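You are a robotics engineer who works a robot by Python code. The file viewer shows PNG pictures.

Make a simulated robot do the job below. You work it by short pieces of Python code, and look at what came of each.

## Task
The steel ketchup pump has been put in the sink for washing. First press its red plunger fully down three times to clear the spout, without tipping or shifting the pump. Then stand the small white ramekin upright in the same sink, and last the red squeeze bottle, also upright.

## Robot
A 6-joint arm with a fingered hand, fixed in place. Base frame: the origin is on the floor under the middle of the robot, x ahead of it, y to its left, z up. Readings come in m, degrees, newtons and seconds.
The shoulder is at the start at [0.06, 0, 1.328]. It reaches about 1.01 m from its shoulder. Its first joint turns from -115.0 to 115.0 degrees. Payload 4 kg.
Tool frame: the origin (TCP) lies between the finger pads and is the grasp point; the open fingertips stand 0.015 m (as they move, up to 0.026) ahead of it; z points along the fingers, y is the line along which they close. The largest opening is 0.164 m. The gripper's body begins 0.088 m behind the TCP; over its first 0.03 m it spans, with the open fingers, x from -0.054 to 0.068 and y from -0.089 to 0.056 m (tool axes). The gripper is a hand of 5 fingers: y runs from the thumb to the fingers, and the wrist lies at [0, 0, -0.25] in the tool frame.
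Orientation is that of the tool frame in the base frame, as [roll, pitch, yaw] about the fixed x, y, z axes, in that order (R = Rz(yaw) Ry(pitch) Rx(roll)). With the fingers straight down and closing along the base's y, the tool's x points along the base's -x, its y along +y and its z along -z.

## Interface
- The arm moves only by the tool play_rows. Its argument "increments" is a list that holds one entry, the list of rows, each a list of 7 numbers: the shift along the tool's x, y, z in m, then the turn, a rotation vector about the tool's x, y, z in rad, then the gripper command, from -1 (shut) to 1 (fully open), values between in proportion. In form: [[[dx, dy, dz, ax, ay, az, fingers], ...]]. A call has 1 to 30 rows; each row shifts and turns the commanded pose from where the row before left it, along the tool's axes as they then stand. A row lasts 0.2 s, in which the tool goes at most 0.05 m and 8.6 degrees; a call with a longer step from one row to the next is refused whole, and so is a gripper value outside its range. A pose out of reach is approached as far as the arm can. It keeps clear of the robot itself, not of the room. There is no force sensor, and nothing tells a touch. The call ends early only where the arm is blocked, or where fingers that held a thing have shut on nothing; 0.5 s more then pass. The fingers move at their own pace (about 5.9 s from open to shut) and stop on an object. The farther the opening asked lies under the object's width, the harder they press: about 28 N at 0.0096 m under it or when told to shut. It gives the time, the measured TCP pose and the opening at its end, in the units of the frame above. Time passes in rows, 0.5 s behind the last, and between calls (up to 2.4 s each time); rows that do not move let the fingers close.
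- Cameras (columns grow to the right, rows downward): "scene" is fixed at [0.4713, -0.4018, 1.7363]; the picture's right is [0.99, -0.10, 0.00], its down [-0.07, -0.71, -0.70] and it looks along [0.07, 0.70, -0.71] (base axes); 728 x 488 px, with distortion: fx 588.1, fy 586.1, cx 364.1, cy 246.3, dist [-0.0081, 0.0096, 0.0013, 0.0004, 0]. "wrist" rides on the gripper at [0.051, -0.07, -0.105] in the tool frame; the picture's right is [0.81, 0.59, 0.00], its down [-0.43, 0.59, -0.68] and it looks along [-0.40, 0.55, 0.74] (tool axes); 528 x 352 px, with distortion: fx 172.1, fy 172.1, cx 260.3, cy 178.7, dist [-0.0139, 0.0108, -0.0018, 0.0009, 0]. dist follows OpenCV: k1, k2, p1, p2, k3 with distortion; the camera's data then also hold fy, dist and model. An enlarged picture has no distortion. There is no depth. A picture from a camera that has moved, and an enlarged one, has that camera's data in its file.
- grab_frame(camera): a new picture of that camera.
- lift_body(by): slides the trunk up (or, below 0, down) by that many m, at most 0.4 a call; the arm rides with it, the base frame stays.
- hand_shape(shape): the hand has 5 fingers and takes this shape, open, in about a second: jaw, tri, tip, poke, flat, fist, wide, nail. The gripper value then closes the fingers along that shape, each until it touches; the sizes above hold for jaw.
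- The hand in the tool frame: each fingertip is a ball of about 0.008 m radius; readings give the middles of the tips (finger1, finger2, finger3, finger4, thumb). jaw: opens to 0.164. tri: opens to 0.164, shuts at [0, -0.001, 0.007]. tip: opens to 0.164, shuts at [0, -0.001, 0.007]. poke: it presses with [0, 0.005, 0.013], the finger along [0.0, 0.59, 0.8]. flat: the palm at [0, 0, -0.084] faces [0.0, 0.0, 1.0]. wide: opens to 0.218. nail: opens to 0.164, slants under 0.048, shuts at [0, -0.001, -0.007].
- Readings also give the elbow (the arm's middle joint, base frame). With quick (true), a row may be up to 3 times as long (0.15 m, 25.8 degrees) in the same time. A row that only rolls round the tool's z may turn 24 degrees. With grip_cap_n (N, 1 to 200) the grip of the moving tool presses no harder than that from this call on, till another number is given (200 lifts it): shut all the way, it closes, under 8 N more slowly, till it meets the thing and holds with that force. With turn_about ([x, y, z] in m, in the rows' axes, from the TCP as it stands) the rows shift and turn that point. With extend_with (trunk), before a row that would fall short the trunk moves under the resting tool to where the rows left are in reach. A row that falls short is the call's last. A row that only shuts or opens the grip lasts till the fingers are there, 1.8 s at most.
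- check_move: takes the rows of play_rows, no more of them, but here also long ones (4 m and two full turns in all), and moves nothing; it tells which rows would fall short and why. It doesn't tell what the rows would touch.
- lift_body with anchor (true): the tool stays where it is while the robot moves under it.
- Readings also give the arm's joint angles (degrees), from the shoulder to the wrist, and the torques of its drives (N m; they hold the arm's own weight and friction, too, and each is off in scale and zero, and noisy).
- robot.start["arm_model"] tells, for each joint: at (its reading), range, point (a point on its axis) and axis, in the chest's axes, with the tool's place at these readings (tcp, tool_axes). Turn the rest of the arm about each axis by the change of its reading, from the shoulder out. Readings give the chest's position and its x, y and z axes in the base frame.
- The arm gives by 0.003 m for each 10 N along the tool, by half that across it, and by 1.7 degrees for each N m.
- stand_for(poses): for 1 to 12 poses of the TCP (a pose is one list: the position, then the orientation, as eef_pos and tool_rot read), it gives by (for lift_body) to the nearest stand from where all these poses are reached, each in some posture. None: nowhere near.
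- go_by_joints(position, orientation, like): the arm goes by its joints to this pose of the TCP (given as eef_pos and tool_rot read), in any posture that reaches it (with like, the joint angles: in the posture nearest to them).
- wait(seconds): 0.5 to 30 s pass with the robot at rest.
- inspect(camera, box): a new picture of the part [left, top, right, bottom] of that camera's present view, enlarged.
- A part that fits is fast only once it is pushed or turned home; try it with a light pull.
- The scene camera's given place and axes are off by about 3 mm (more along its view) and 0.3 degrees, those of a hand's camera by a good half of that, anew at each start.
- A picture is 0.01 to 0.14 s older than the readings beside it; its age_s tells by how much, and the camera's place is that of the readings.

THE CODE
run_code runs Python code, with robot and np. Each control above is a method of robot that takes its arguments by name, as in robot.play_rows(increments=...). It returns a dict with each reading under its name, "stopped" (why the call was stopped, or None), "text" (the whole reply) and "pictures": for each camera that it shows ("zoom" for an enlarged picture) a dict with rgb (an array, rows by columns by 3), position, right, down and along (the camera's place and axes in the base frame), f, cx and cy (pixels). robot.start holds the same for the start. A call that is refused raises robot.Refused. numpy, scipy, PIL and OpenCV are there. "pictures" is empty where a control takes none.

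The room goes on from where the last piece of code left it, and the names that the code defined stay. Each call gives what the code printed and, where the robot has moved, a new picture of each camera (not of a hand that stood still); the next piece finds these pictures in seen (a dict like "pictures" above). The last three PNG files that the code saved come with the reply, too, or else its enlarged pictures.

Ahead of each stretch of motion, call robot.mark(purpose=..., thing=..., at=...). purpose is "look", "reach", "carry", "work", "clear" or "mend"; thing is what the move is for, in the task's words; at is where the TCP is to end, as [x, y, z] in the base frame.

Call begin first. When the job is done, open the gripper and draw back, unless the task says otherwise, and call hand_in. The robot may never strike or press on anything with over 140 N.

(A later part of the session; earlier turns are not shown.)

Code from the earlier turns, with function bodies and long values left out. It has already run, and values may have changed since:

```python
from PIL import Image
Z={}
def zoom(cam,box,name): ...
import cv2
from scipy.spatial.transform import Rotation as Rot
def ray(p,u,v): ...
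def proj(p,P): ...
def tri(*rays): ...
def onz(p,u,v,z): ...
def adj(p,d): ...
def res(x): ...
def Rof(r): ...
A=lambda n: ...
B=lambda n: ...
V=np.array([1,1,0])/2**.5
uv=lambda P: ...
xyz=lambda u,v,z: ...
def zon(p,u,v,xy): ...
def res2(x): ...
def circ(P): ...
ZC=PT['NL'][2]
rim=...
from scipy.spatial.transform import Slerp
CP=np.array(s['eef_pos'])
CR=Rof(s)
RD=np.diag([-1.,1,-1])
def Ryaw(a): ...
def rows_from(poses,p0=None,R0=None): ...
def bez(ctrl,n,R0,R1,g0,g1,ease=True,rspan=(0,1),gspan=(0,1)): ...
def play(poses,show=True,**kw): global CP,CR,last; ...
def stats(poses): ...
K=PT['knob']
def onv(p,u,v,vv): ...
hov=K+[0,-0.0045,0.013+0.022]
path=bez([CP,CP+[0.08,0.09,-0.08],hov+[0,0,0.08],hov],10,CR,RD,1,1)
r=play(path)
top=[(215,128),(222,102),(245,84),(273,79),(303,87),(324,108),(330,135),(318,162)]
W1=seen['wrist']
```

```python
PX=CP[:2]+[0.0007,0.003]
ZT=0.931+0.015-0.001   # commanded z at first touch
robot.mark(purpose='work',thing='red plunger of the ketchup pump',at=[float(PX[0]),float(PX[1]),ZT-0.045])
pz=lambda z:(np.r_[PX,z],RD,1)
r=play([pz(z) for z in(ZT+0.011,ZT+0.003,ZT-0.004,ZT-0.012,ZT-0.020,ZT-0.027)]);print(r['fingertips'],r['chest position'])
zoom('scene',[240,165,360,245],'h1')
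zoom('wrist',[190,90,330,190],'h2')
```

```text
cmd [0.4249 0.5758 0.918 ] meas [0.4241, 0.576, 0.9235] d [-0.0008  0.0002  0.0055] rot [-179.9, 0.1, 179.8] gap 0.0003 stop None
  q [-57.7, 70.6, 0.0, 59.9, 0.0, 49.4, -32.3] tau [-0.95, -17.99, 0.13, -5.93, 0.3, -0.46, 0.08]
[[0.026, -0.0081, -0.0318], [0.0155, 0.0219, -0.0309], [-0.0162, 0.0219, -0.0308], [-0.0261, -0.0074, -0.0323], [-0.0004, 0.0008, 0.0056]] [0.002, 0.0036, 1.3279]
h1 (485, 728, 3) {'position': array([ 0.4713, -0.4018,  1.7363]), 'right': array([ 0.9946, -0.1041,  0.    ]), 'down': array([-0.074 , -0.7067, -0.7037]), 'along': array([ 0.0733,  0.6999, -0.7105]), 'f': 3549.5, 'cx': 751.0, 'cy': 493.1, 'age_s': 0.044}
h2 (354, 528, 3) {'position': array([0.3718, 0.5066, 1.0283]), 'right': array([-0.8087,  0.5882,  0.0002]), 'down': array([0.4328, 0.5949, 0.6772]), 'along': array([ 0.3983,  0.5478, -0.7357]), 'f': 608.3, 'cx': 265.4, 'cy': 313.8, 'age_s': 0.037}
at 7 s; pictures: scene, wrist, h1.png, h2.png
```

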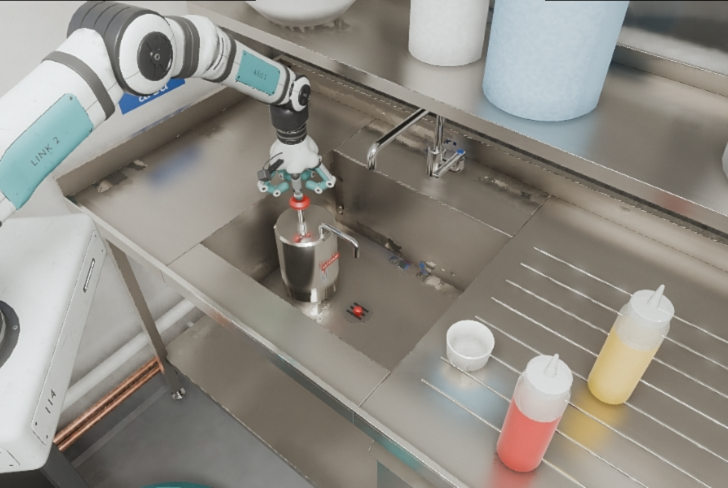

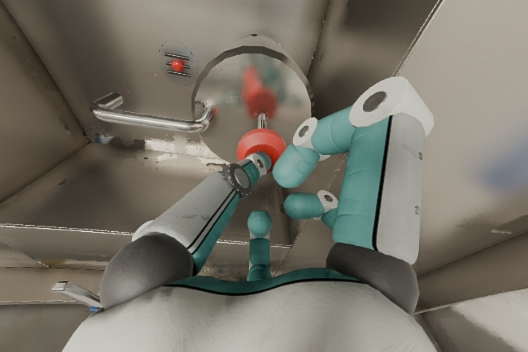

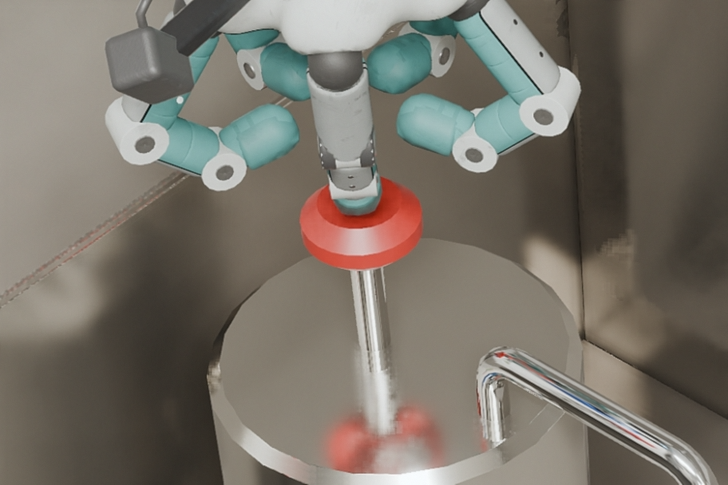

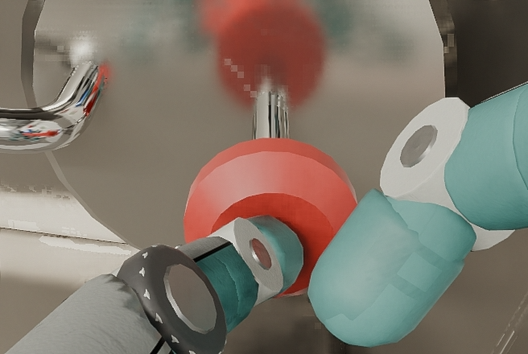

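```python
def knobz(save='h1'):
    p=robot.inspect(camera='scene',box=[240,165,360,245])['pictures']['zoom'];Z[save]=p;Image.fromarray(p['rgb']).save(save+'.png')
    im=p['rgb'].astype(int);m=((im[...,0]-im[...,1]>75)&(im[...,0]>150)).astype(np.uint8)
    n,lab,st,_=cv2.connectedComponentsWithStats(m)
    big=[i for i in range(1,n) if st[i,4]>2000];i=min(big,key=lambda i:st[i,1])
    x,y,w,h=st[i,:4]
    return zon(A(save),x+w/2,y+h,[0.4243,0.579-0.021])[2],(x,y,w,h)
print(knobz())
r=play([pz(z) for z in(ZT-0.033,ZT-0.039)]);print(r['fingertips'][4],r['chest position'])
print(knobz())
```

```text
(np.float64(0.8951219155969473), (np.int32(300), np.int32(180), np.int32(122), np.int32(90)))
cmd [0.4249 0.5758 0.906 ] meas [0.4249, 0.5753, 0.9124] d [-0.     -0.0005  0.0064] rot [-179.9, 0.1, 179.9] gap 0.0003 stop None
  q [-57.6, 72.2, 0.0, 58.8, 0.0, 49.0, -32.3] tau [-0.23, -17.75, 0.26, -5.02, 0.13, -0.58, 0.13]
[-0.0004, 0.0008, 0.0056] [0.0017, 0.0035, 1.328]
(np.float64(0.8836383109161359), (np.int32(303), np.int32(204), np.int32(121), np.int32(90)))
at 9 s; pictures: scene, wrist, h1.png
```

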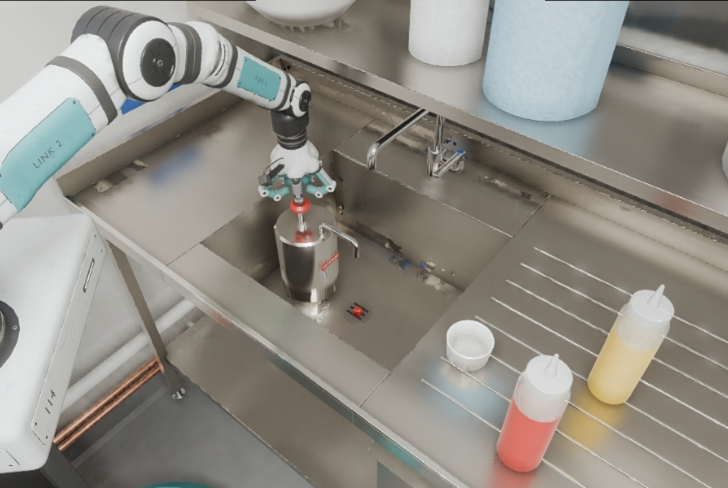

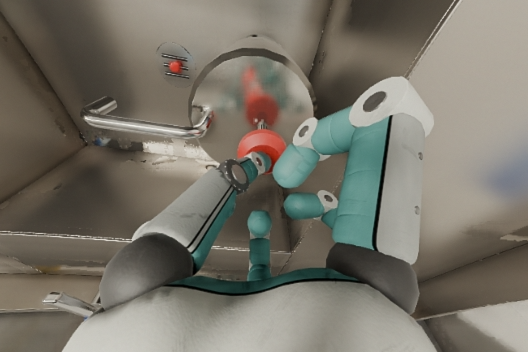

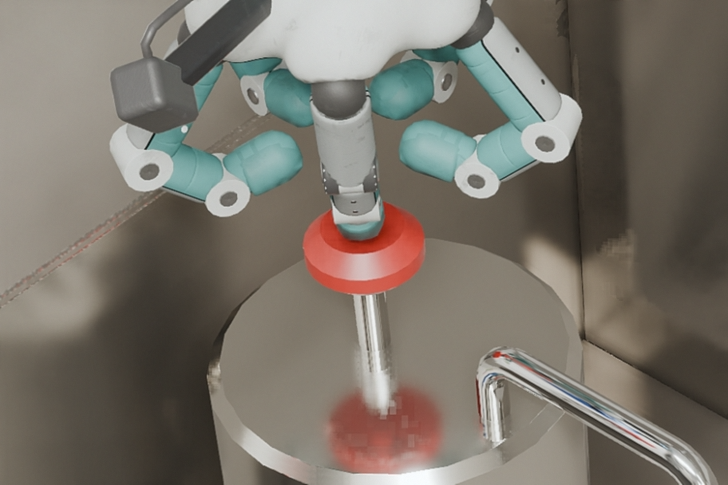

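```python
r=play([pz(z) for z in(ZT-0.045,ZT-0.050)]);print(r['fingertips'][4],r['chest position'])
print(knobz())
```

```text
cmd [0.4249 0.5758 0.895 ] meas [0.424, 0.575, 0.9059] d [-0.0009 -0.0008  0.0109] rot [-180.0, 0.2, 179.9] gap 0.0003 stop None
  q [-57.7, 73.5, 0.0, 57.5, 0.0, 48.9, -32.3] tau [-1.48, -12.03, 0.26, -3.87, 0.22, -1.14, 0.17]
[-0.0005, -0.0003, 0.0063] [0.0001, 0.0005, 1.3283]
(np.float64(0.8773485849719278), (np.int32(305), np.int32(217), np.int32(120), np.int32(90)))
at 12 s; pictures: scene, wrist, h1.png
```

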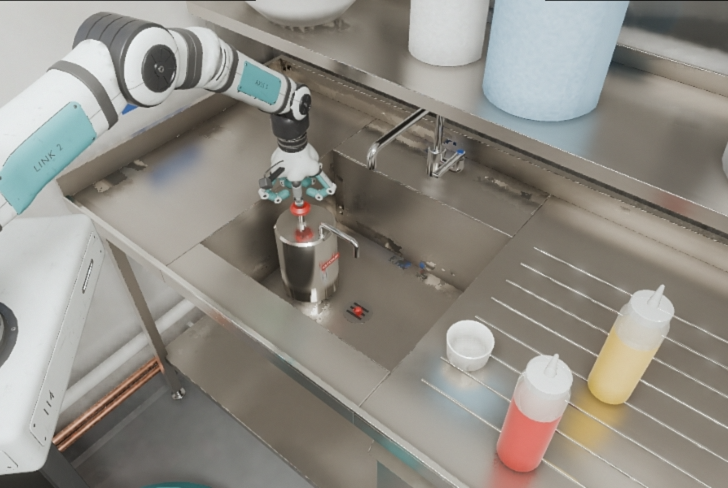

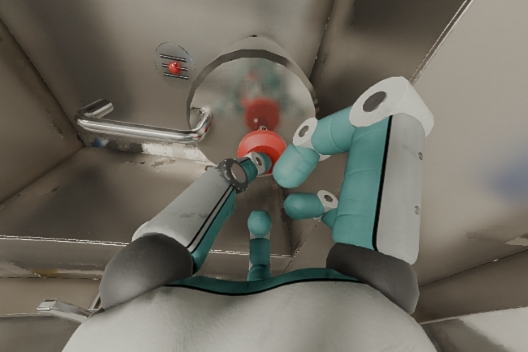

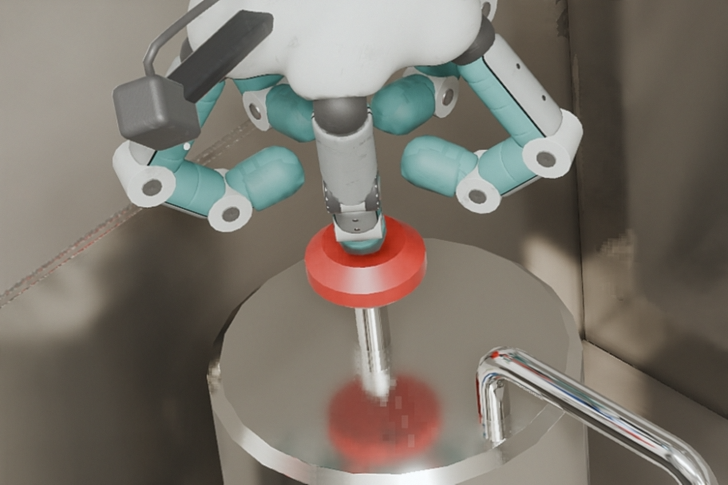

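```python
r=play([pz(ZT-0.053)]);print(r['fingertips'][4],r['chest position'])
print(knobz())
```

```text
cmd [0.4249 0.5758 0.892 ] meas [0.424, 0.5746, 0.9062] d [-0.0009 -0.0012  0.0142] rot [-180.0, 0.2, 179.9] gap 0.0003 stop None
  q [-57.7, 73.6, 0.0, 57.3, -0.1, 49.1, -32.3] tau [-1.96, -9.9, 0.34, -2.2, 0.48, -1.57, 0.11]
[-0.001, 0.0004, 0.0065] [-0.0011, 0.0003, 1.3284]
(np.float64(0.8773485849719278), (np.int32(305), np.int32(217), np.int32(120), np.int32(90)))
at 13 s; pictures: scene, wrist, h1.png
```

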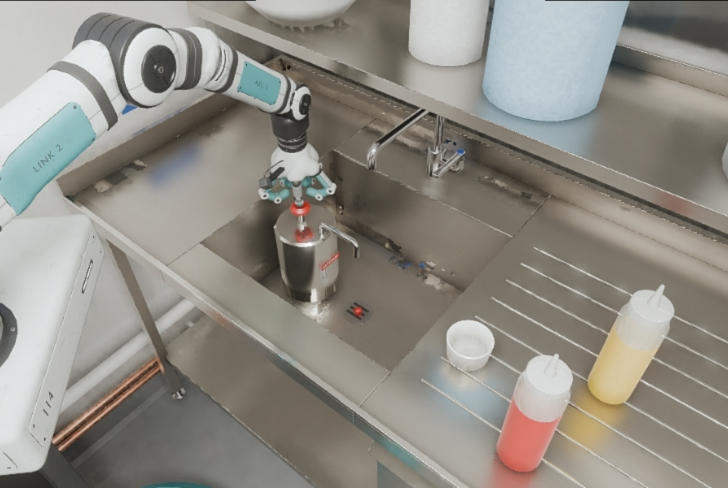

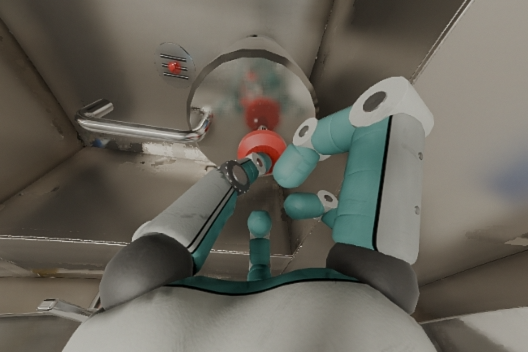

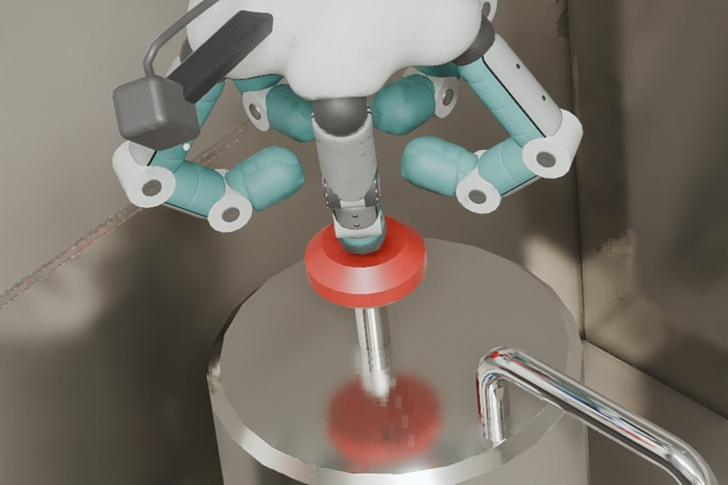

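```python
robot.mark(purpose='work',thing='red plunger of the ketchup pump',at=[float(PX[0]),float(PX[1]),ZT+0.006])
UP=[pz(ZT+d) for d in(-0.043,-0.028,-0.013,-0.001,0.006)]
DN=[pz(ZT+d) for d in(-0.002,-0.013,-0.024,-0.035,-0.044,-0.050)]
r=play(UP);print(r['fingertips'][4])
print(knobz())
```

```text
cmd [0.4249 0.5758 0.951 ] meas [0.4245, 0.5754, 0.9515] d [-0.0004 -0.0004  0.0005] rot [-179.9, 0.0, 179.9] gap 0.0003 stop None
  q [-57.5, 67.1, 0.0, 62.2, 0.1, 50.7, -32.5] tau [-0.32, -21.28, 0.19, -7.25, -0.05, 0.0, 0.15]
[-0.0002, -0.0048, 0.0088]
(np.float64(0.9167614880929904), (np.int32(294), np.int32(133), np.int32(123), np.int32(91)))
at 15 s; pictures: scene, wrist, h1.png
```

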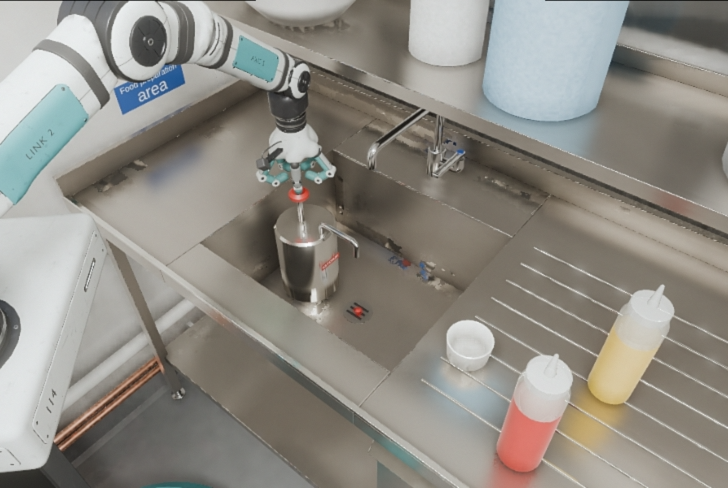

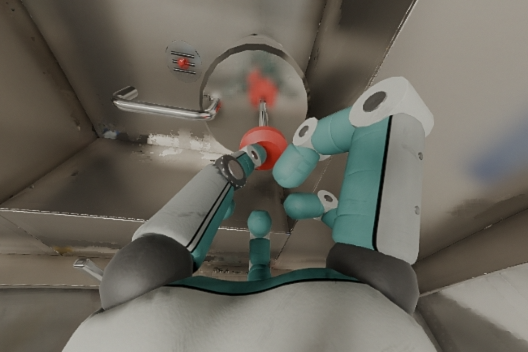

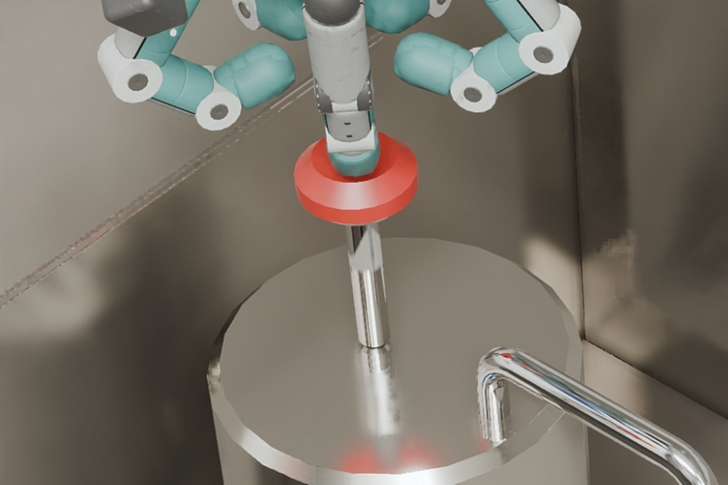

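```python
PX=PX+[0,0.004]
UP=[pz(ZT+d) for d in(-0.042,-0.028,-0.013,-0.001,0.006)]
DN=[pz(ZT+d) for d in(0.002,-0.008,-0.020,-0.032,-0.043,-0.051)]
robot.mark(purpose='work',thing='red plunger of the ketchup pump',at=[float(PX[0]),float(PX[1]),ZT-0.04])
r=play(DN);print(r['fingertips'][4])
print(knobz())
```

```text
cmd [0.4249 0.5798 0.894 ] meas [0.4244, 0.578, 0.9041] d [-0.0005 -0.0018  0.0101] rot [-180.0, 0.2, 179.9] gap 0.0003 stop None
  q [-57.7, 73.8, 0.0, 56.9, 0.0, 49.2, -32.2] tau [-2.21, -14.69, 0.23, -4.04, 0.58, -0.78, 0.18]
[0.0003, 0.0044, 0.0049]
(np.float64(0.8773485849719278), (np.int32(305), np.int32(220), np.int32(120), np.int32(87)))
at 17 s; pictures: scene, wrist, h1.png
```

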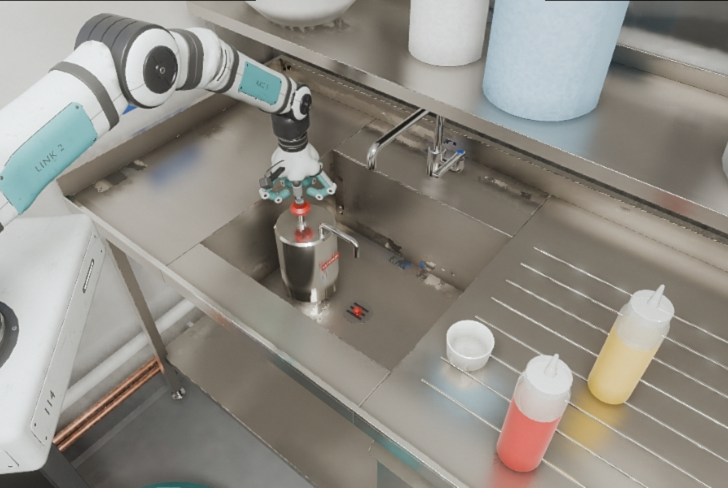

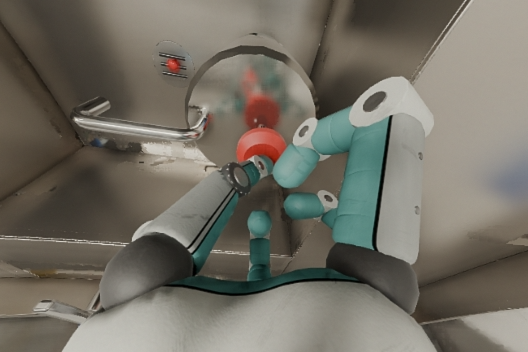

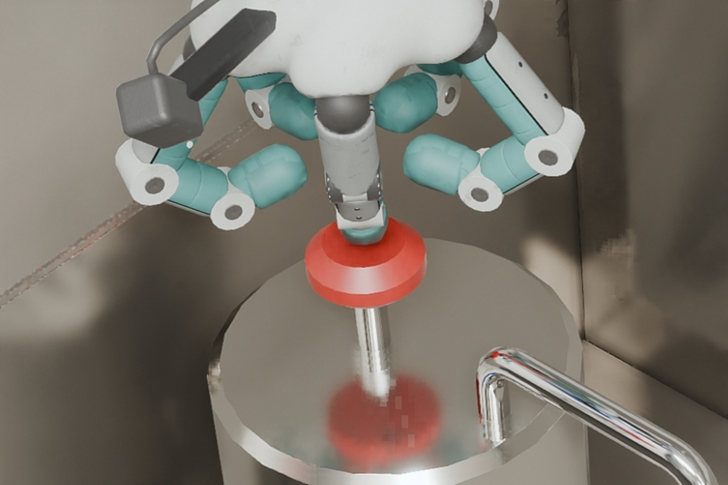

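```python
robot.mark(purpose='work',thing='red plunger of the ketchup pump',at=[float(PX[0]),float(PX[1]),ZT+0.006])
r=play(UP);print(r['fingertips'][4])
kz=knobz('h0');print(kz)
if kz[0]>0.9160:
    robot.mark(purpose='work',thing='red plunger of the ketchup pump',at=[float(PX[0]),float(PX[1]),ZT-0.04])
    r=play(DN);print(r['fingertips'][4])
    print(knobz())
```

```text
cmd [0.4249 0.5798 0.951 ] meas [0.4227, 0.5768, 0.9514] d [-0.0022 -0.003   0.0004] rot [-179.9, 0.0, 179.9] gap 0.0003 stop None
  q [-57.8, 67.3, 0.0, 61.8, 0.1, 50.9, -32.2] tau [-0.01, -21.4, -0.02, -7.11, 0.03, -0.01, 0.19]
[0.0001, -0.0034, 0.0091]
(np.float64(0.9167614880929904), (np.int32(294), np.int32(131), np.int32(123), np.int32(93)))
cmd [0.4249 0.5798 0.894 ] meas [0.4226, 0.5776, 0.9047] d [-0.0023 -0.0022  0.0107] rot [-179.9, 0.1, 179.9] gap 0.0003 stop None
  q [-57.8, 73.9, 0.0, 56.8, 0.0, 49.3, -32.2] tau [-2.66, -13.7, 0.25, -5.1, 0.53, -1.17, 0.2]
[0.0, 0.0033, 0.0048]
(np.float64(0.8773485849719278), (np.int32(305), np.int32(218), np.int32(120), np.int32(89)))
at 20 s; pictures: scene, wrist, h0.png, h1.png
```

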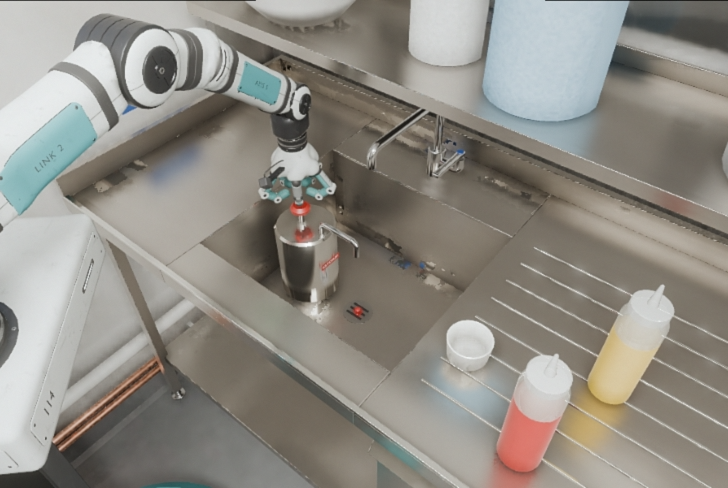

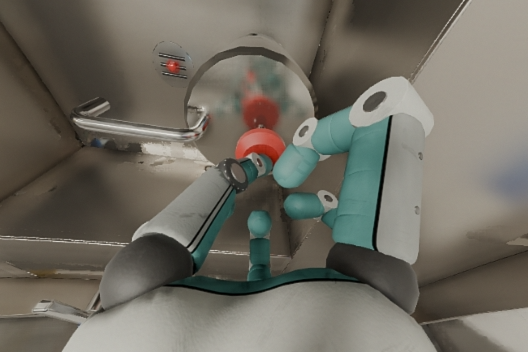

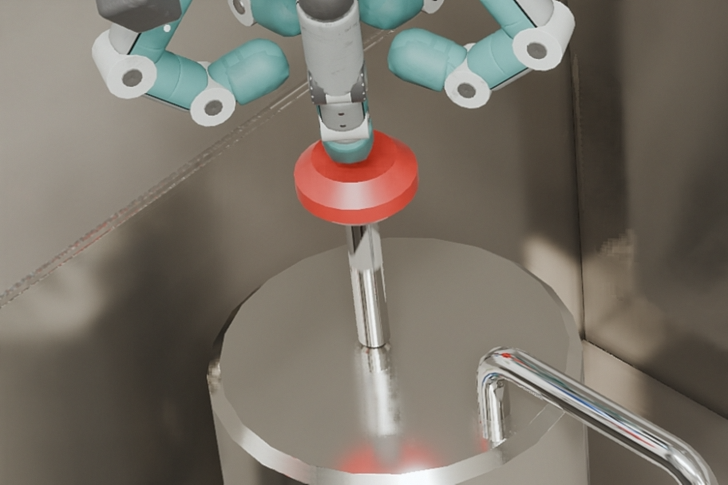

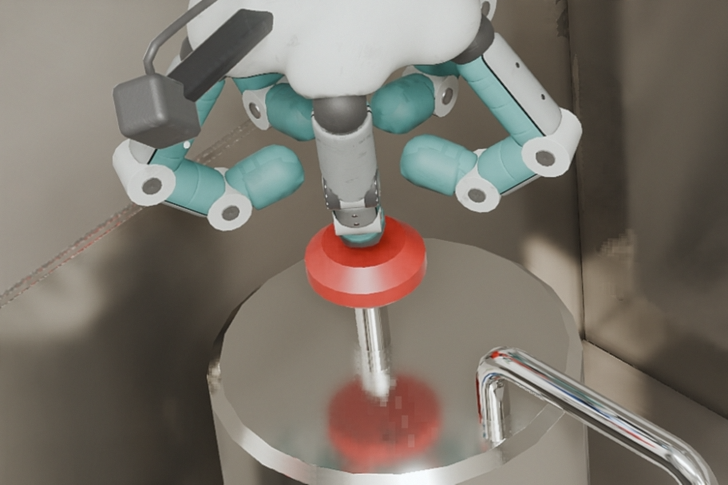

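```python
t_,e_=tri(ray(A('tap'),180,236),ray(W1,85,253),ray(seen['wrist'],37,310));print(uv(t_),e_)
RAM=np.array([0.7003,0.1626]);print(uv(np.r_[RAM,0]))
R90=Ryaw(-90)
hovR=np.r_[RAM,0.985]
up=[pz(ZT+d) for d in(-0.042,-0.028,-0.012,0.006)]
p0=up[-1][0]
arc=bez([p0,p0+[0,0,0.05],xyz(-0.09,0.56,1.0),xyz(0.08,0.56,1.0),xyz(0.30,0.60,1.0),hovR],17,RD,R90,1,1,rspan=(0.05,1))
path=up+arc;stats(path)
for q,Q,g in arc:print(uv(q),round(np.linalg.norm(q[:2]-t_[:2]),3),uv(q+Q@[.051,-.07,-.105]))
print(robot.check_move(increments=[rows_from(path+[(np.r_[RAM,0.91],R90,1),(xyz(.185,.61,.95),R90,1),(xyz(.185,.61,.665),R90,1)])])['text'])
```

```text
[0.0278 0.7909 0.9981] [0.009, 0.011, 0.0172]
[0.3802 0.6102 0.    ]
21 max step 0.043525257036807444 7.377633989308708
[-0.1084  0.7052  0.9648] 0.161 [-0.095   0.6196  1.0698]
[-0.1026  0.6886  0.9773] 0.166 [-0.0914  0.6027  1.0823]
[-0.0894  0.666   0.986 ] 0.171 [-0.0853  0.5795  1.091 ]
[-0.0678  0.6426  0.9917] 0.176 [-0.072   0.5561  1.0967]
[-0.0381  0.622   0.9952] 0.181 [-0.0516  0.5364  1.1002]
[-0.002   0.6061  0.9972] 0.187 [-0.0253  0.5227  1.1022]
[0.0383 0.5954 0.9982] 0.196 [0.0049 0.5155 1.1032]
[0.0809 0.5891 0.9985] 0.209 [0.0376 0.5142 1.1035]
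[0.1244 0.5866 0.9983] 0.226 [0.0718 0.5178 1.1033]
[0.1675 0.5869 0.9977] 0.247 [0.1065 0.5253 1.1027]
[0.2091 0.5892 0.9967] 0.271 [0.1411 0.5356 1.1017]
[0.2485 0.5927 0.9955] 0.297 [0.1747 0.5475 1.1005]
[0.2847 0.597  0.9939] 0.322 [0.2064 0.5599 1.0989]
[0.3168 0.6012 0.992 ] 0.346 [0.2353 0.5718 1.097 ]
[0.344  0.6051 0.9898] 0.367 [0.2604 0.5824 1.0948]
[0.3654 0.6082 0.9873] 0.384 [0.2805 0.5909 1.0923]
[0.3802 0.6102 0.985 ] 0.396 [0.2947 0.5967 1.09  ]
every row is in reach
fingertips at the last pose, as now bent (base frame): [[0.553, 0.326, 0.698], [0.583, 0.316, 0.696], [0.583, 0.284, 0.696], [0.553, 0.274, 0.697], [0.562, 0.3, 0.659]]
at 22 s; pictures: scene, wrist
```

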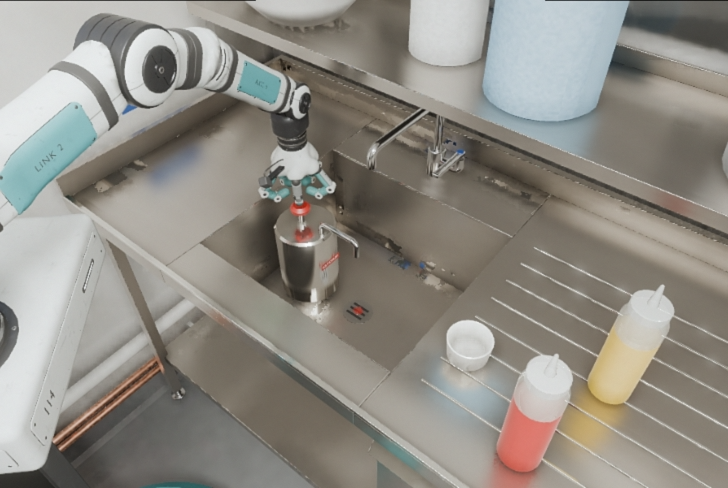

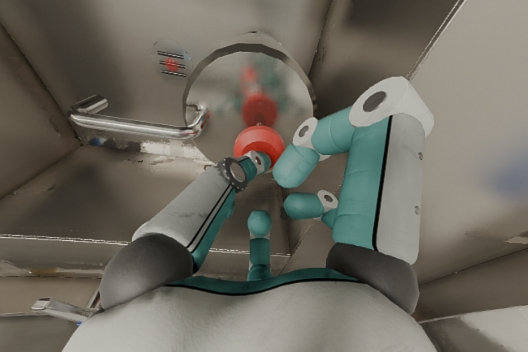

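```python
t_,e_=tri(ray(A('tap'),184,186),ray(B('w3'),129,278));print(uv(t_),e_)
cl=min(np.linalg.norm(q[:2]-t_[:2]) for q,Q,g in arc);print(cl)
assert cl>0.14
robot.mark(purpose='reach',thing='small white ramekin',at=[float(x) for x in hovR])
r=play(path)
W2=r['pictures']['wrist'] if 'wrist' in r['pictures'] else robot.grab_frame(camera='wrist')['pictures']['wrist']
Image.fromarray(W2['rgb']).resize((1056,704),Image.LANCZOS).save('W2.png')
```

```text
[0.0252 0.7903 1.1015] [0.0387, 0.0387]
0.1583858675715926
cmd [0.7003 0.1626 0.985 ] meas [0.6992, 0.1628, 0.987] d [-0.0011  0.0002  0.002 ] rot [-179.5, -0.1, 90.2] gap 0.0003 stop None
  q [-14.1, 60.0, 0.0, 70.3, 0.3, 49.9, 13.6] tau [-0.45, -21.32, 0.42, -7.12, -0.04, -0.15, 0.19]
at 27 s; pictures: scene, wrist, W2.png
```

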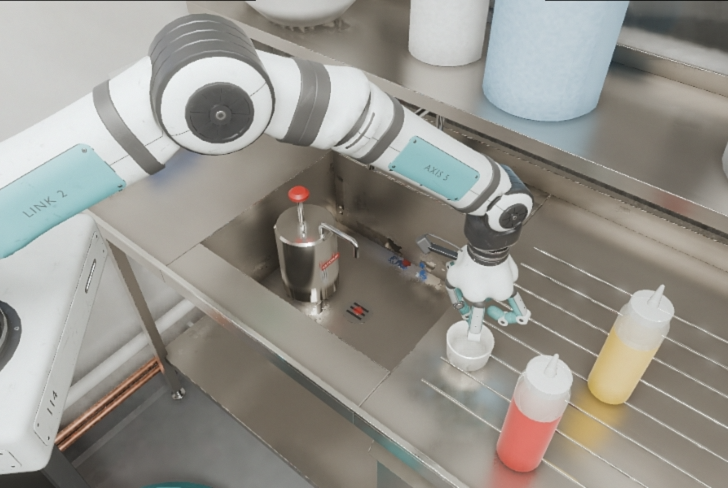

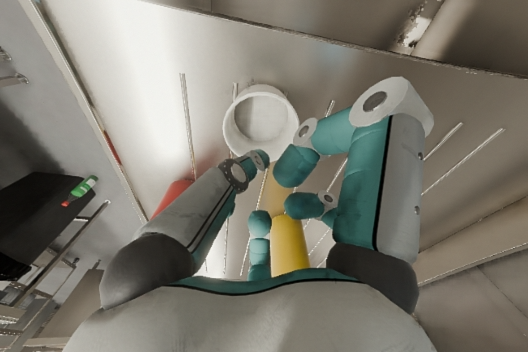

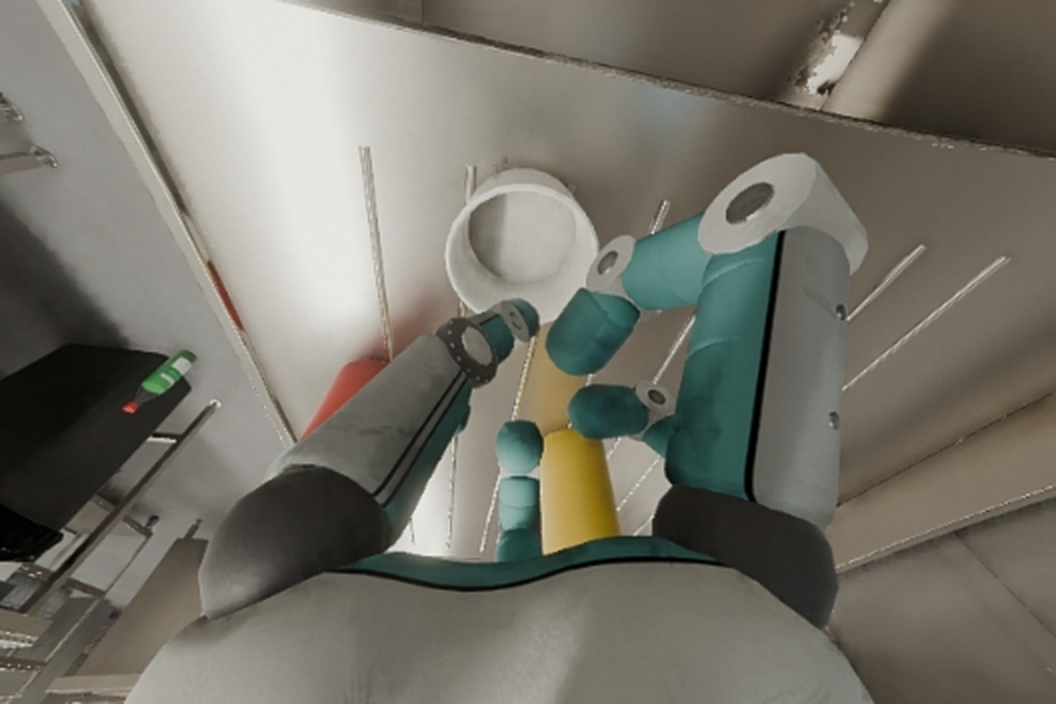

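```python
robot.mark(purpose='reach',thing='small white ramekin',at=[float(RAM[0]),float(RAM[1]),0.91])
r=robot.hand_shape(shape='jaw');print(r['text'])
zoom('wrist',[195,75,325,175],'r1')
W3=robot.grab_frame(camera='wrist')['pictures']['wrist']
```

```text
t: 28.1
eef_pos: [0.6991, 0.163, 0.9869]
tool_rot: [-179.7, 0.0, 90.3]
finger_gap: 0.1599
shape: jaw
fingertips: [[0.0835, -0.0272, 0.0072], [0.052, 0.07, 0.0068], [-0.0511, 0.0713, 0.0072], [-0.0825, -0.0272, 0.0072], [0.0002, -0.0889, 0.0063]]
joint angles: [-14.1, 60.0, 0.0, 70.4, 0.3, 49.8, 13.6]
joint torques: [0.3, -21.05, 0.42, -6.77, 0.01, 0.04, 0.11]
elbow: [0.3762, 0.0777, 1.4708]
trunk travel left (down, up): [-0.856, 0.134]
chest position: [0.0042, 0.002, 1.3285]
chest axes: [[1.0, 0.0, -0.0022], [0.0, 1.0, -0.0015], [0.0022, 0.0015, 1.0]]
r1 (354, 528, 3) {'position': array([0.6293, 0.2127, 1.0927]), 'right': array([ 0.5843,  0.8115, -0.0032]), 'down': array([ 0.6005, -0.4297,  0.6744]), 'along': array([ 0.5459, -0.396 , -0.7384]), 'f': 608.8, 'cx': 265.4, 'cy': 367.0, 'age_s': 0.028}
at 28 s; pictures: scene, wrist, r1.png
```

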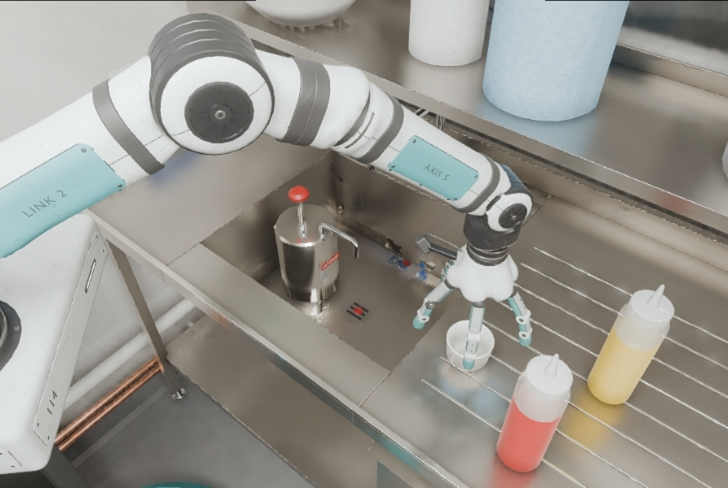

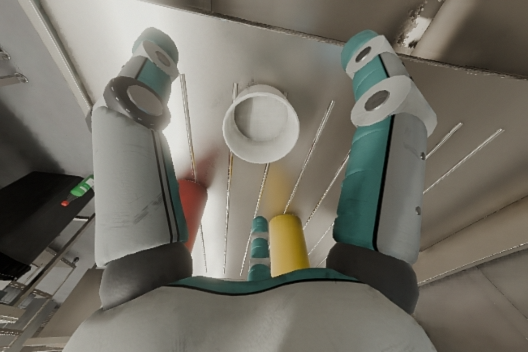

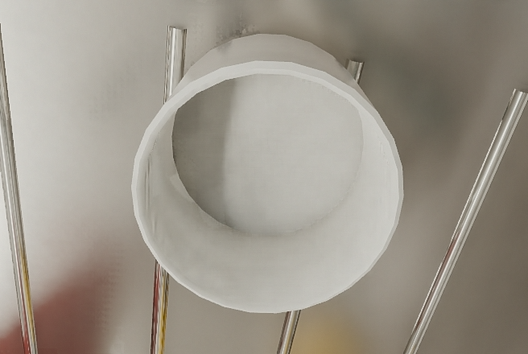

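```python
rw=[(132,190),(145,130),(193,81),(262,61),(330,75),(383,122),(404,190),(388,247),(340,293),(270,313),(200,296),(150,250)]
for z in(.922,.925,.928,.931):print(z,circ([onz(Z['r1'],*q,z) for q in rw]),circ([onz(A('ram'),*q,z) for q in rim]))
print(tri(ray(Z['r1'],177,28),ray(A('k4'),488,312)),tri(ray(Z['r1'],521,91),ray(A('k4'),629,147)))
print('drain',tri(ray(W1,186,60),ray(A('k4'),153.5,127)))
```

```text
0.922 (array([0.7016, 0.1607]), np.float64(0.0411), np.float64(0.0002)) (array([0.7015, 0.1655]), np.float64(0.0396), np.float64(0.0002))
0.925 (array([0.7004, 0.1616]), np.float64(0.0404), np.float64(0.0002)) (array([0.7006, 0.1634]), np.float64(0.0395), np.float64(0.0002))
0.928 (array([0.6991, 0.1625]), np.float64(0.0397), np.float64(0.0002)) (array([0.6998, 0.1613]), np.float64(0.0393), np.float64(0.0002))
0.931 (array([0.6978, 0.1635]), np.float64(0.0389), np.float64(0.0002)) (array([0.6989, 0.1592]), np.float64(0.0392), np.float64(0.0002))
(array([0.6535, 0.1608, 0.8823]), [0.0003, 0.0003]) (array([0.7341, 0.2409, 0.8824]), [0.0004, 0.0004])
drain (array([0.5346, 0.4639, 0.6444]), [0.0016, 0.0016])
at 28 s; pictures: none, as the robot has not moved
```

```python
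G=lambda w:2*w/0.164-1
gR=np.array([0.7005,0.162,0.909])
path=bez([CP,gR],9,R90,R90,G(0.10),G(0.10))+[(gR,R90,-1)]
robot.mark(purpose='reach',thing='small white ramekin',at=[float(x) for x in gR])
r=play(path,grip_cap_n=14);print(r['fingertips'],r['t'])
zoom('scene',[410,270,530,390],'g1')
```

```text
cmd [0.7005 0.162  0.909 ] meas [0.6995, 0.1619, 0.9099] d [-0.001  -0.0001  0.0009] rot [-179.5, -0.1, 90.3] gap 0.0641 stop None
  q [-13.9, 69.0, 0.0, 65.9, 0.3, 45.4, 13.4] tau [0.18, -22.05, 0.28, -6.66, 0.02, -0.06, 0.16]
[[0.0402, -0.0141, 0.0054], [0.025, 0.036, 0.0059], [-0.0252, 0.034, 0.0056], [-0.0396, -0.0121, 0.0059], [0.0007, -0.0371, 0.0061]] 32.3
g1 (485, 728, 3) {'position': array([ 0.4713, -0.4018,  1.7363]), 'right': array([ 0.9946, -0.1041,  0.    ]), 'down': array([-0.074 , -0.7067, -0.7037]), 'along': array([ 0.0733,  0.6999, -0.7105]), 'f': 2371.1, 'cx': -62.9, 'cy': -95.8, 'age_s': 0.038}
at 32 s; pictures: scene, wrist, g1.png
```

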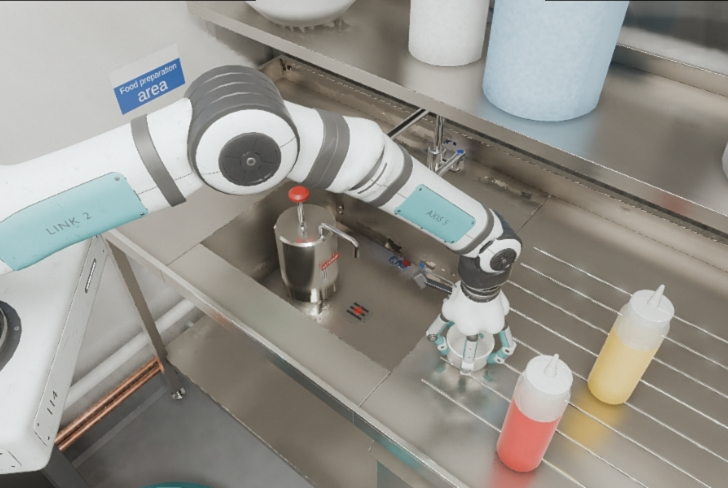

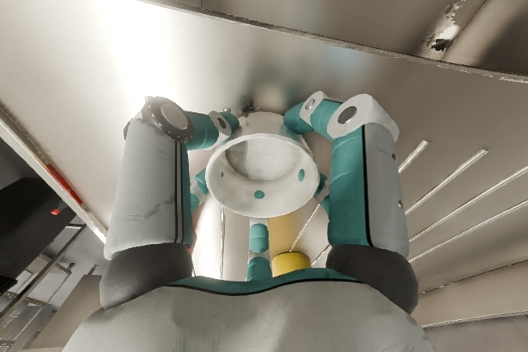

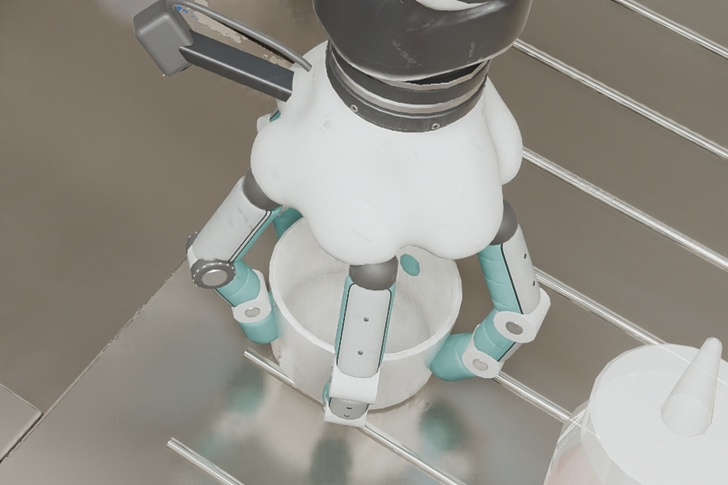

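```python
Wg=seen['wrist']
def poly(pts,n,R0,R1,g0,g1,rad=0.05,rspan=(0,1),gspan=(0,1)):
    pts=[np.array(p,float) for p in pts];C=[pts[0]]
    for i in range(1,len(pts)-1):
        a,b,c=pts[i-1:i+2];la,lc=np.linalg.norm(a-b),np.linalg.norm(c-b)
        ra=min(rad,la*(0.9 if i==1 else 0.5));rc=min(rad,lc*(0.9 if i==len(pts)-2 else 0.5))
        p,q=b+(a-b)/la*ra,b+(c-b)/lc*rc
        C+=[(1-t)**2*p+2*t*(1-t)*b+t*t*q for t in np.linspace(0,1,30)]
    C=np.array(C+[pts[-1]]);L=np.r_[0,np.cumsum(np.linalg.norm(np.diff(C,axis=0),axis=1)+1e-9)]
    sl=Slerp([0,1],Rot.from_matrix([R0,R1]));out=[]
    for k in range(1,n+1):
        x=k/n;e=0.35*x+0.65*(3*x*x-2*x**3)
        f=lambda sp:float(np.clip((e-sp[0])/(sp[1]-sp[0]),0,1))
        out.append((np.array([np.interp(e*L[-1],L,C[:,j]) for j in range(3)]),sl(f(rspan)).as_matrix(),g0+(g1-g0)*f(gspan)))
    return out
pR=xyz(0.183,0.612,0.909-0.2385)
path=poly([gR,gR+[0,0,0.045],np.r_[pR[:2],0.954],pR+[0,0,0.015]],20,R90,R90,-1,-1,rad=0.07)
stats(path);print(np.array([uv(q) for q,_,_ in path]))
print(robot.check_move(increments=[rows_from(path)])['text'])
robot.mark(purpose='carry',thing='small white ramekin',at=[float(x) for x in pR])
r=play(path);print(r['fingertips'],r['t'])
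zoom('scene',[340,280,490,400],'g1')
zoom('wrist',[170,80,350,230],'g2')
```

```text
20 max step 0.030602345700780957 6.36110936292703e-15
[[0.3804 0.6099 0.9193]
 [0.3755 0.6099 0.9327]
 [0.3621 0.6101 0.9446]
 [0.342  0.6103 0.9513]
 [0.3182 0.6106 0.9539]
 [0.292  0.6108 0.954 ]
 [0.264  0.6111 0.954 ]
 [0.2347 0.6114 0.9526]
 [0.2067 0.6117 0.9417]
 [0.1884 0.6119 0.9175]
 [0.1831 0.612  0.8874]
 [0.183  0.612  0.8571]
 [0.183  0.612  0.8277]
 [0.183  0.612  0.7997]
 [0.183  0.612  0.7735]
 [0.183  0.612  0.7495]
 [0.183  0.612  0.7283]
 [0.183  0.612  0.7103]
 [0.183  0.612  0.6958]
 [0.183  0.612  0.6855]]
every row is in reach
fingertips at the last pose, as now bent (base frame): [[0.547, 0.342, 0.68], [0.596, 0.327, 0.68], [0.595, 0.276, 0.68], [0.549, 0.263, 0.68], [0.524, 0.302, 0.68]]
cmd [0.5621 0.3033 0.6855] meas [0.56, 0.3027, 0.6877] d [-0.0021 -0.0006  0.0022] rot [-179.5, -0.1, 90.3] gap 0.0642 stop None
  q [-31.0, 92.9, 0.0, 57.6, 0.6, 29.7, 30.2] tau [-0.48, -20.3, 0.44, -5.34, 0.06, -0.12, 0.21]
[[0.0408, -0.0118, 0.0053], [0.025, 0.036, 0.0059], [-0.0254, 0.0354, 0.0057], [-0.0396, -0.0121, 0.0059], [0.0007, -0.0371, 0.0061]] 36.8
g1 (485, 728, 3) {'position': array([ 0.4713, -0.4018,  1.7363]), 'right': array([ 0.9946, -0.1041,  0.    ]), 'down': array([-0.074 , -0.7067, -0.7037]), 'along': array([ 0.0733,  0.6999, -0.7105]), 'f': 2371.1, 'cx': 158.8, 'cy': -136.2, 'age_s': 0.041}
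g2 (354, 528, 3) {'position': array([0.4902, 0.351 , 0.793 ]), 'right': array([ 0.5824,  0.8128, -0.003 ]), 'down': array([ 0.6022, -0.4291,  0.6733]), 'along': array([ 0.546 , -0.394 , -0.7394]), 'f': 405.0, 'cx': 264.9, 'cy': 232.4, 'age_s': 0.036}
at 37 s; pictures: scene, wrist, g1.png, g2.png
```

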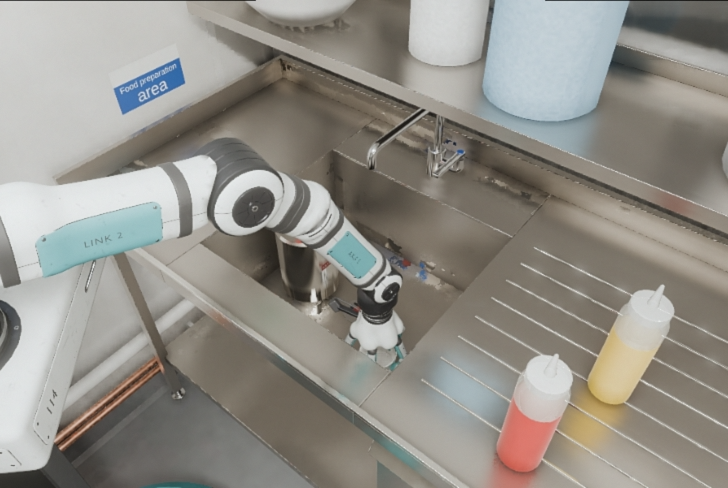

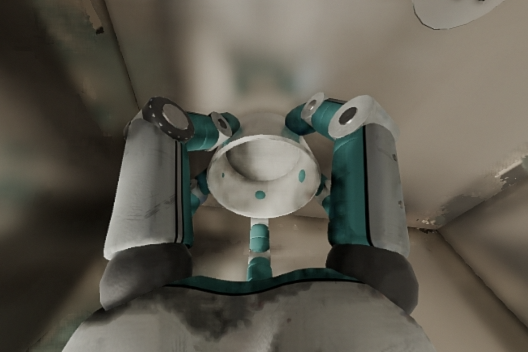

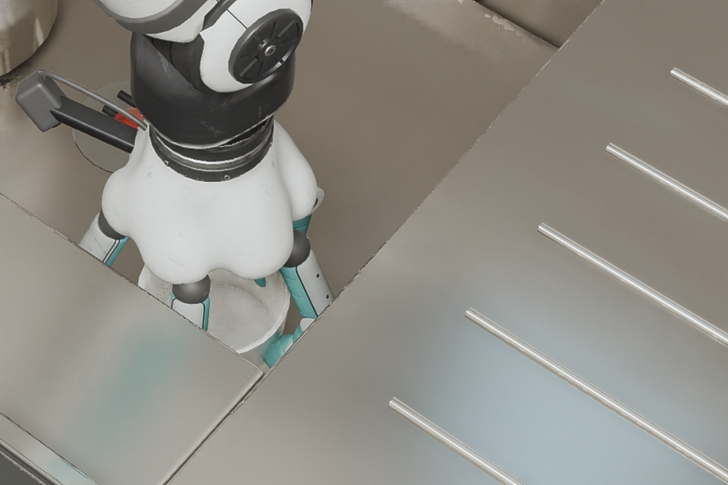

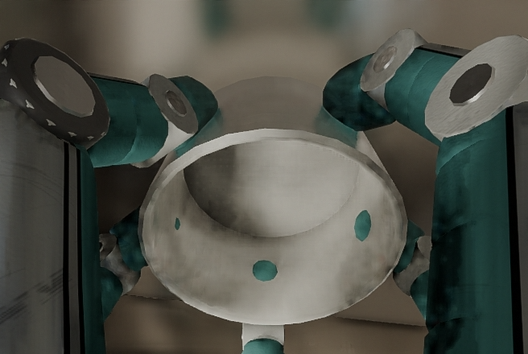

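```python
W4=seen['wrist']
print(uv(zon(W4,438,229,xyz(.299,.916,0))))
print(proj(W4,[xyz(.299,.916,.6425),xyz(.15,.4985,.6425),xyz(.2,.4985,.6425)]))
r=play([(pR+[0,0,d],R90,-1) for d in(0.008,0.002,-0.002,-0.004)]);print(r['fingertips'])
zoom('wrist',[170,80,350,230],'g2')
```

```text
[0.2961 0.9178 0.6418]
[[435.7776 230.2342]
 [129.7804  82.6084]
 [147.36   138.8304]]
cmd [0.5621 0.3033 0.6665] meas [0.5613, 0.3023, 0.6696] d [-0.0008 -0.001   0.0031] rot [-179.9, -0.1, 90.3] gap 0.0642 stop None
  q [-31.0, 96.4, 0.0, 53.3, 0.5, 30.3, 30.3] tau [-0.06, -19.36, 0.1, -4.91, -0.07, -0.06, 0.19]
[[0.0408, -0.0118, 0.0053], [0.0252, 0.0363, 0.0065], [-0.0254, 0.0354, 0.0057], [-0.0396, -0.0121, 0.0059], [0.0007, -0.0371, 0.0061]]
g2 (354, 528, 3) {'position': array([0.4899, 0.3529, 0.7749]), 'right': array([ 0.5836,  0.8121, -0.003 ]), 'down': array([ 0.6002, -0.4288,  0.6752]), 'along': array([ 0.547 , -0.3958, -0.7376]), 'f': 405.0, 'cx': 264.9, 'cy': 232.4, 'age_s': 0.049}
at 38 s; pictures: scene, wrist, g2.png
```

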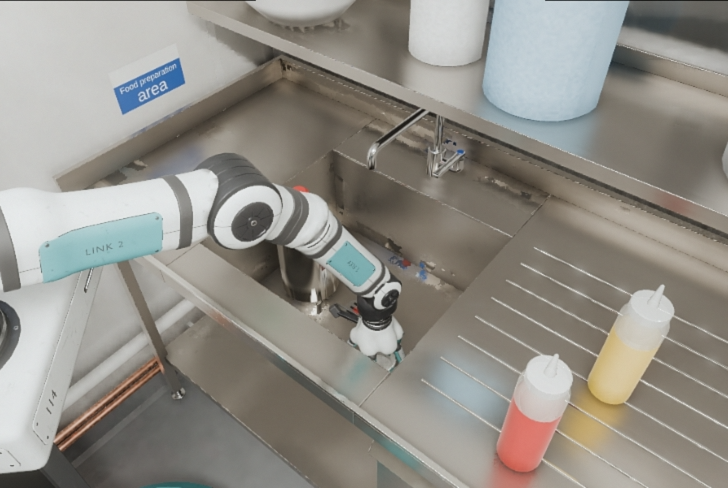

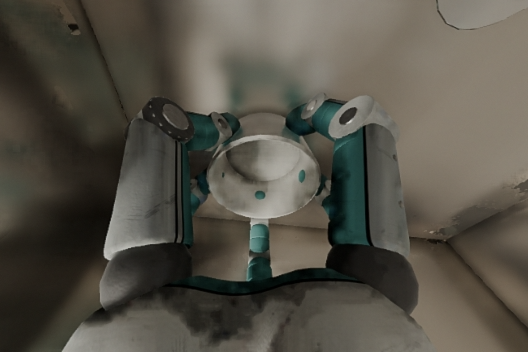

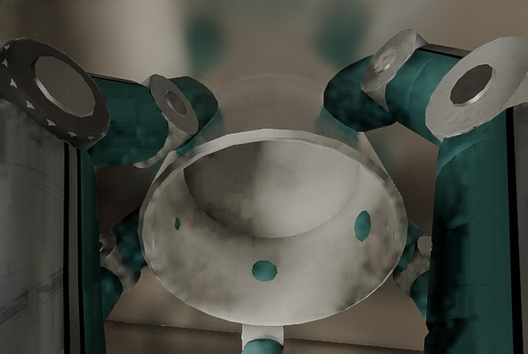

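```python
zoom('scene',[490,345,610,425],'b2')
BOT=np.array([0.7385,-0.0181])
def ring(p,c,r,z,n=60):
    t=np.linspace(0,2*np.pi,n);return proj(p,np.c_[c[0]+r*np.cos(t),c[1]+r*np.sin(t),np.full(n,z)])
def overlay(p,rings,name,sc=1.5,gain=None):
    im=p['rgb'].astype(float)
    if gain: im=np.clip((im-gain[0])*255/(gain[1]-gain[0]),0,255)
    im=cv2.resize(im.astype(np.uint8),None,fx=sc,fy=sc,interpolation=cv2.INTER_CUBIC)
    for c,r_,z,col in rings:
        for q in ring(p,c,r_,z):cv2.circle(im,(int(q[0]*sc),int(q[1]*sc)),1,col,-1)
    Image.fromarray(im).save(name+'.png')
overlay(A('b2'),[(BOT,.0288,ZC+.213,(255,0,0)),(BOT,.0288,ZC+.193,(0,160,0)),(BOT,.035,ZC+.175,(0,0,255)),(BOT,.003,ZC+.255,(255,0,0)),(BOT,.034,ZC+.13,(0,0,0))],'ov',gain=(110,235))
```

```text
b2 (485, 728, 3) {'position': array([ 0.4713, -0.4018,  1.7363]), 'right': array([ 0.9946, -0.1041,  0.    ]), 'down': array([-0.074 , -0.7067, -0.7037]), 'along': array([ 0.0733,  0.6999, -0.7105]), 'f': 3556.7, 'cx': -760.4, 'cy': -598.4, 'age_s': 0.021}
at 38 s; pictures: b2.png, ov.png
```

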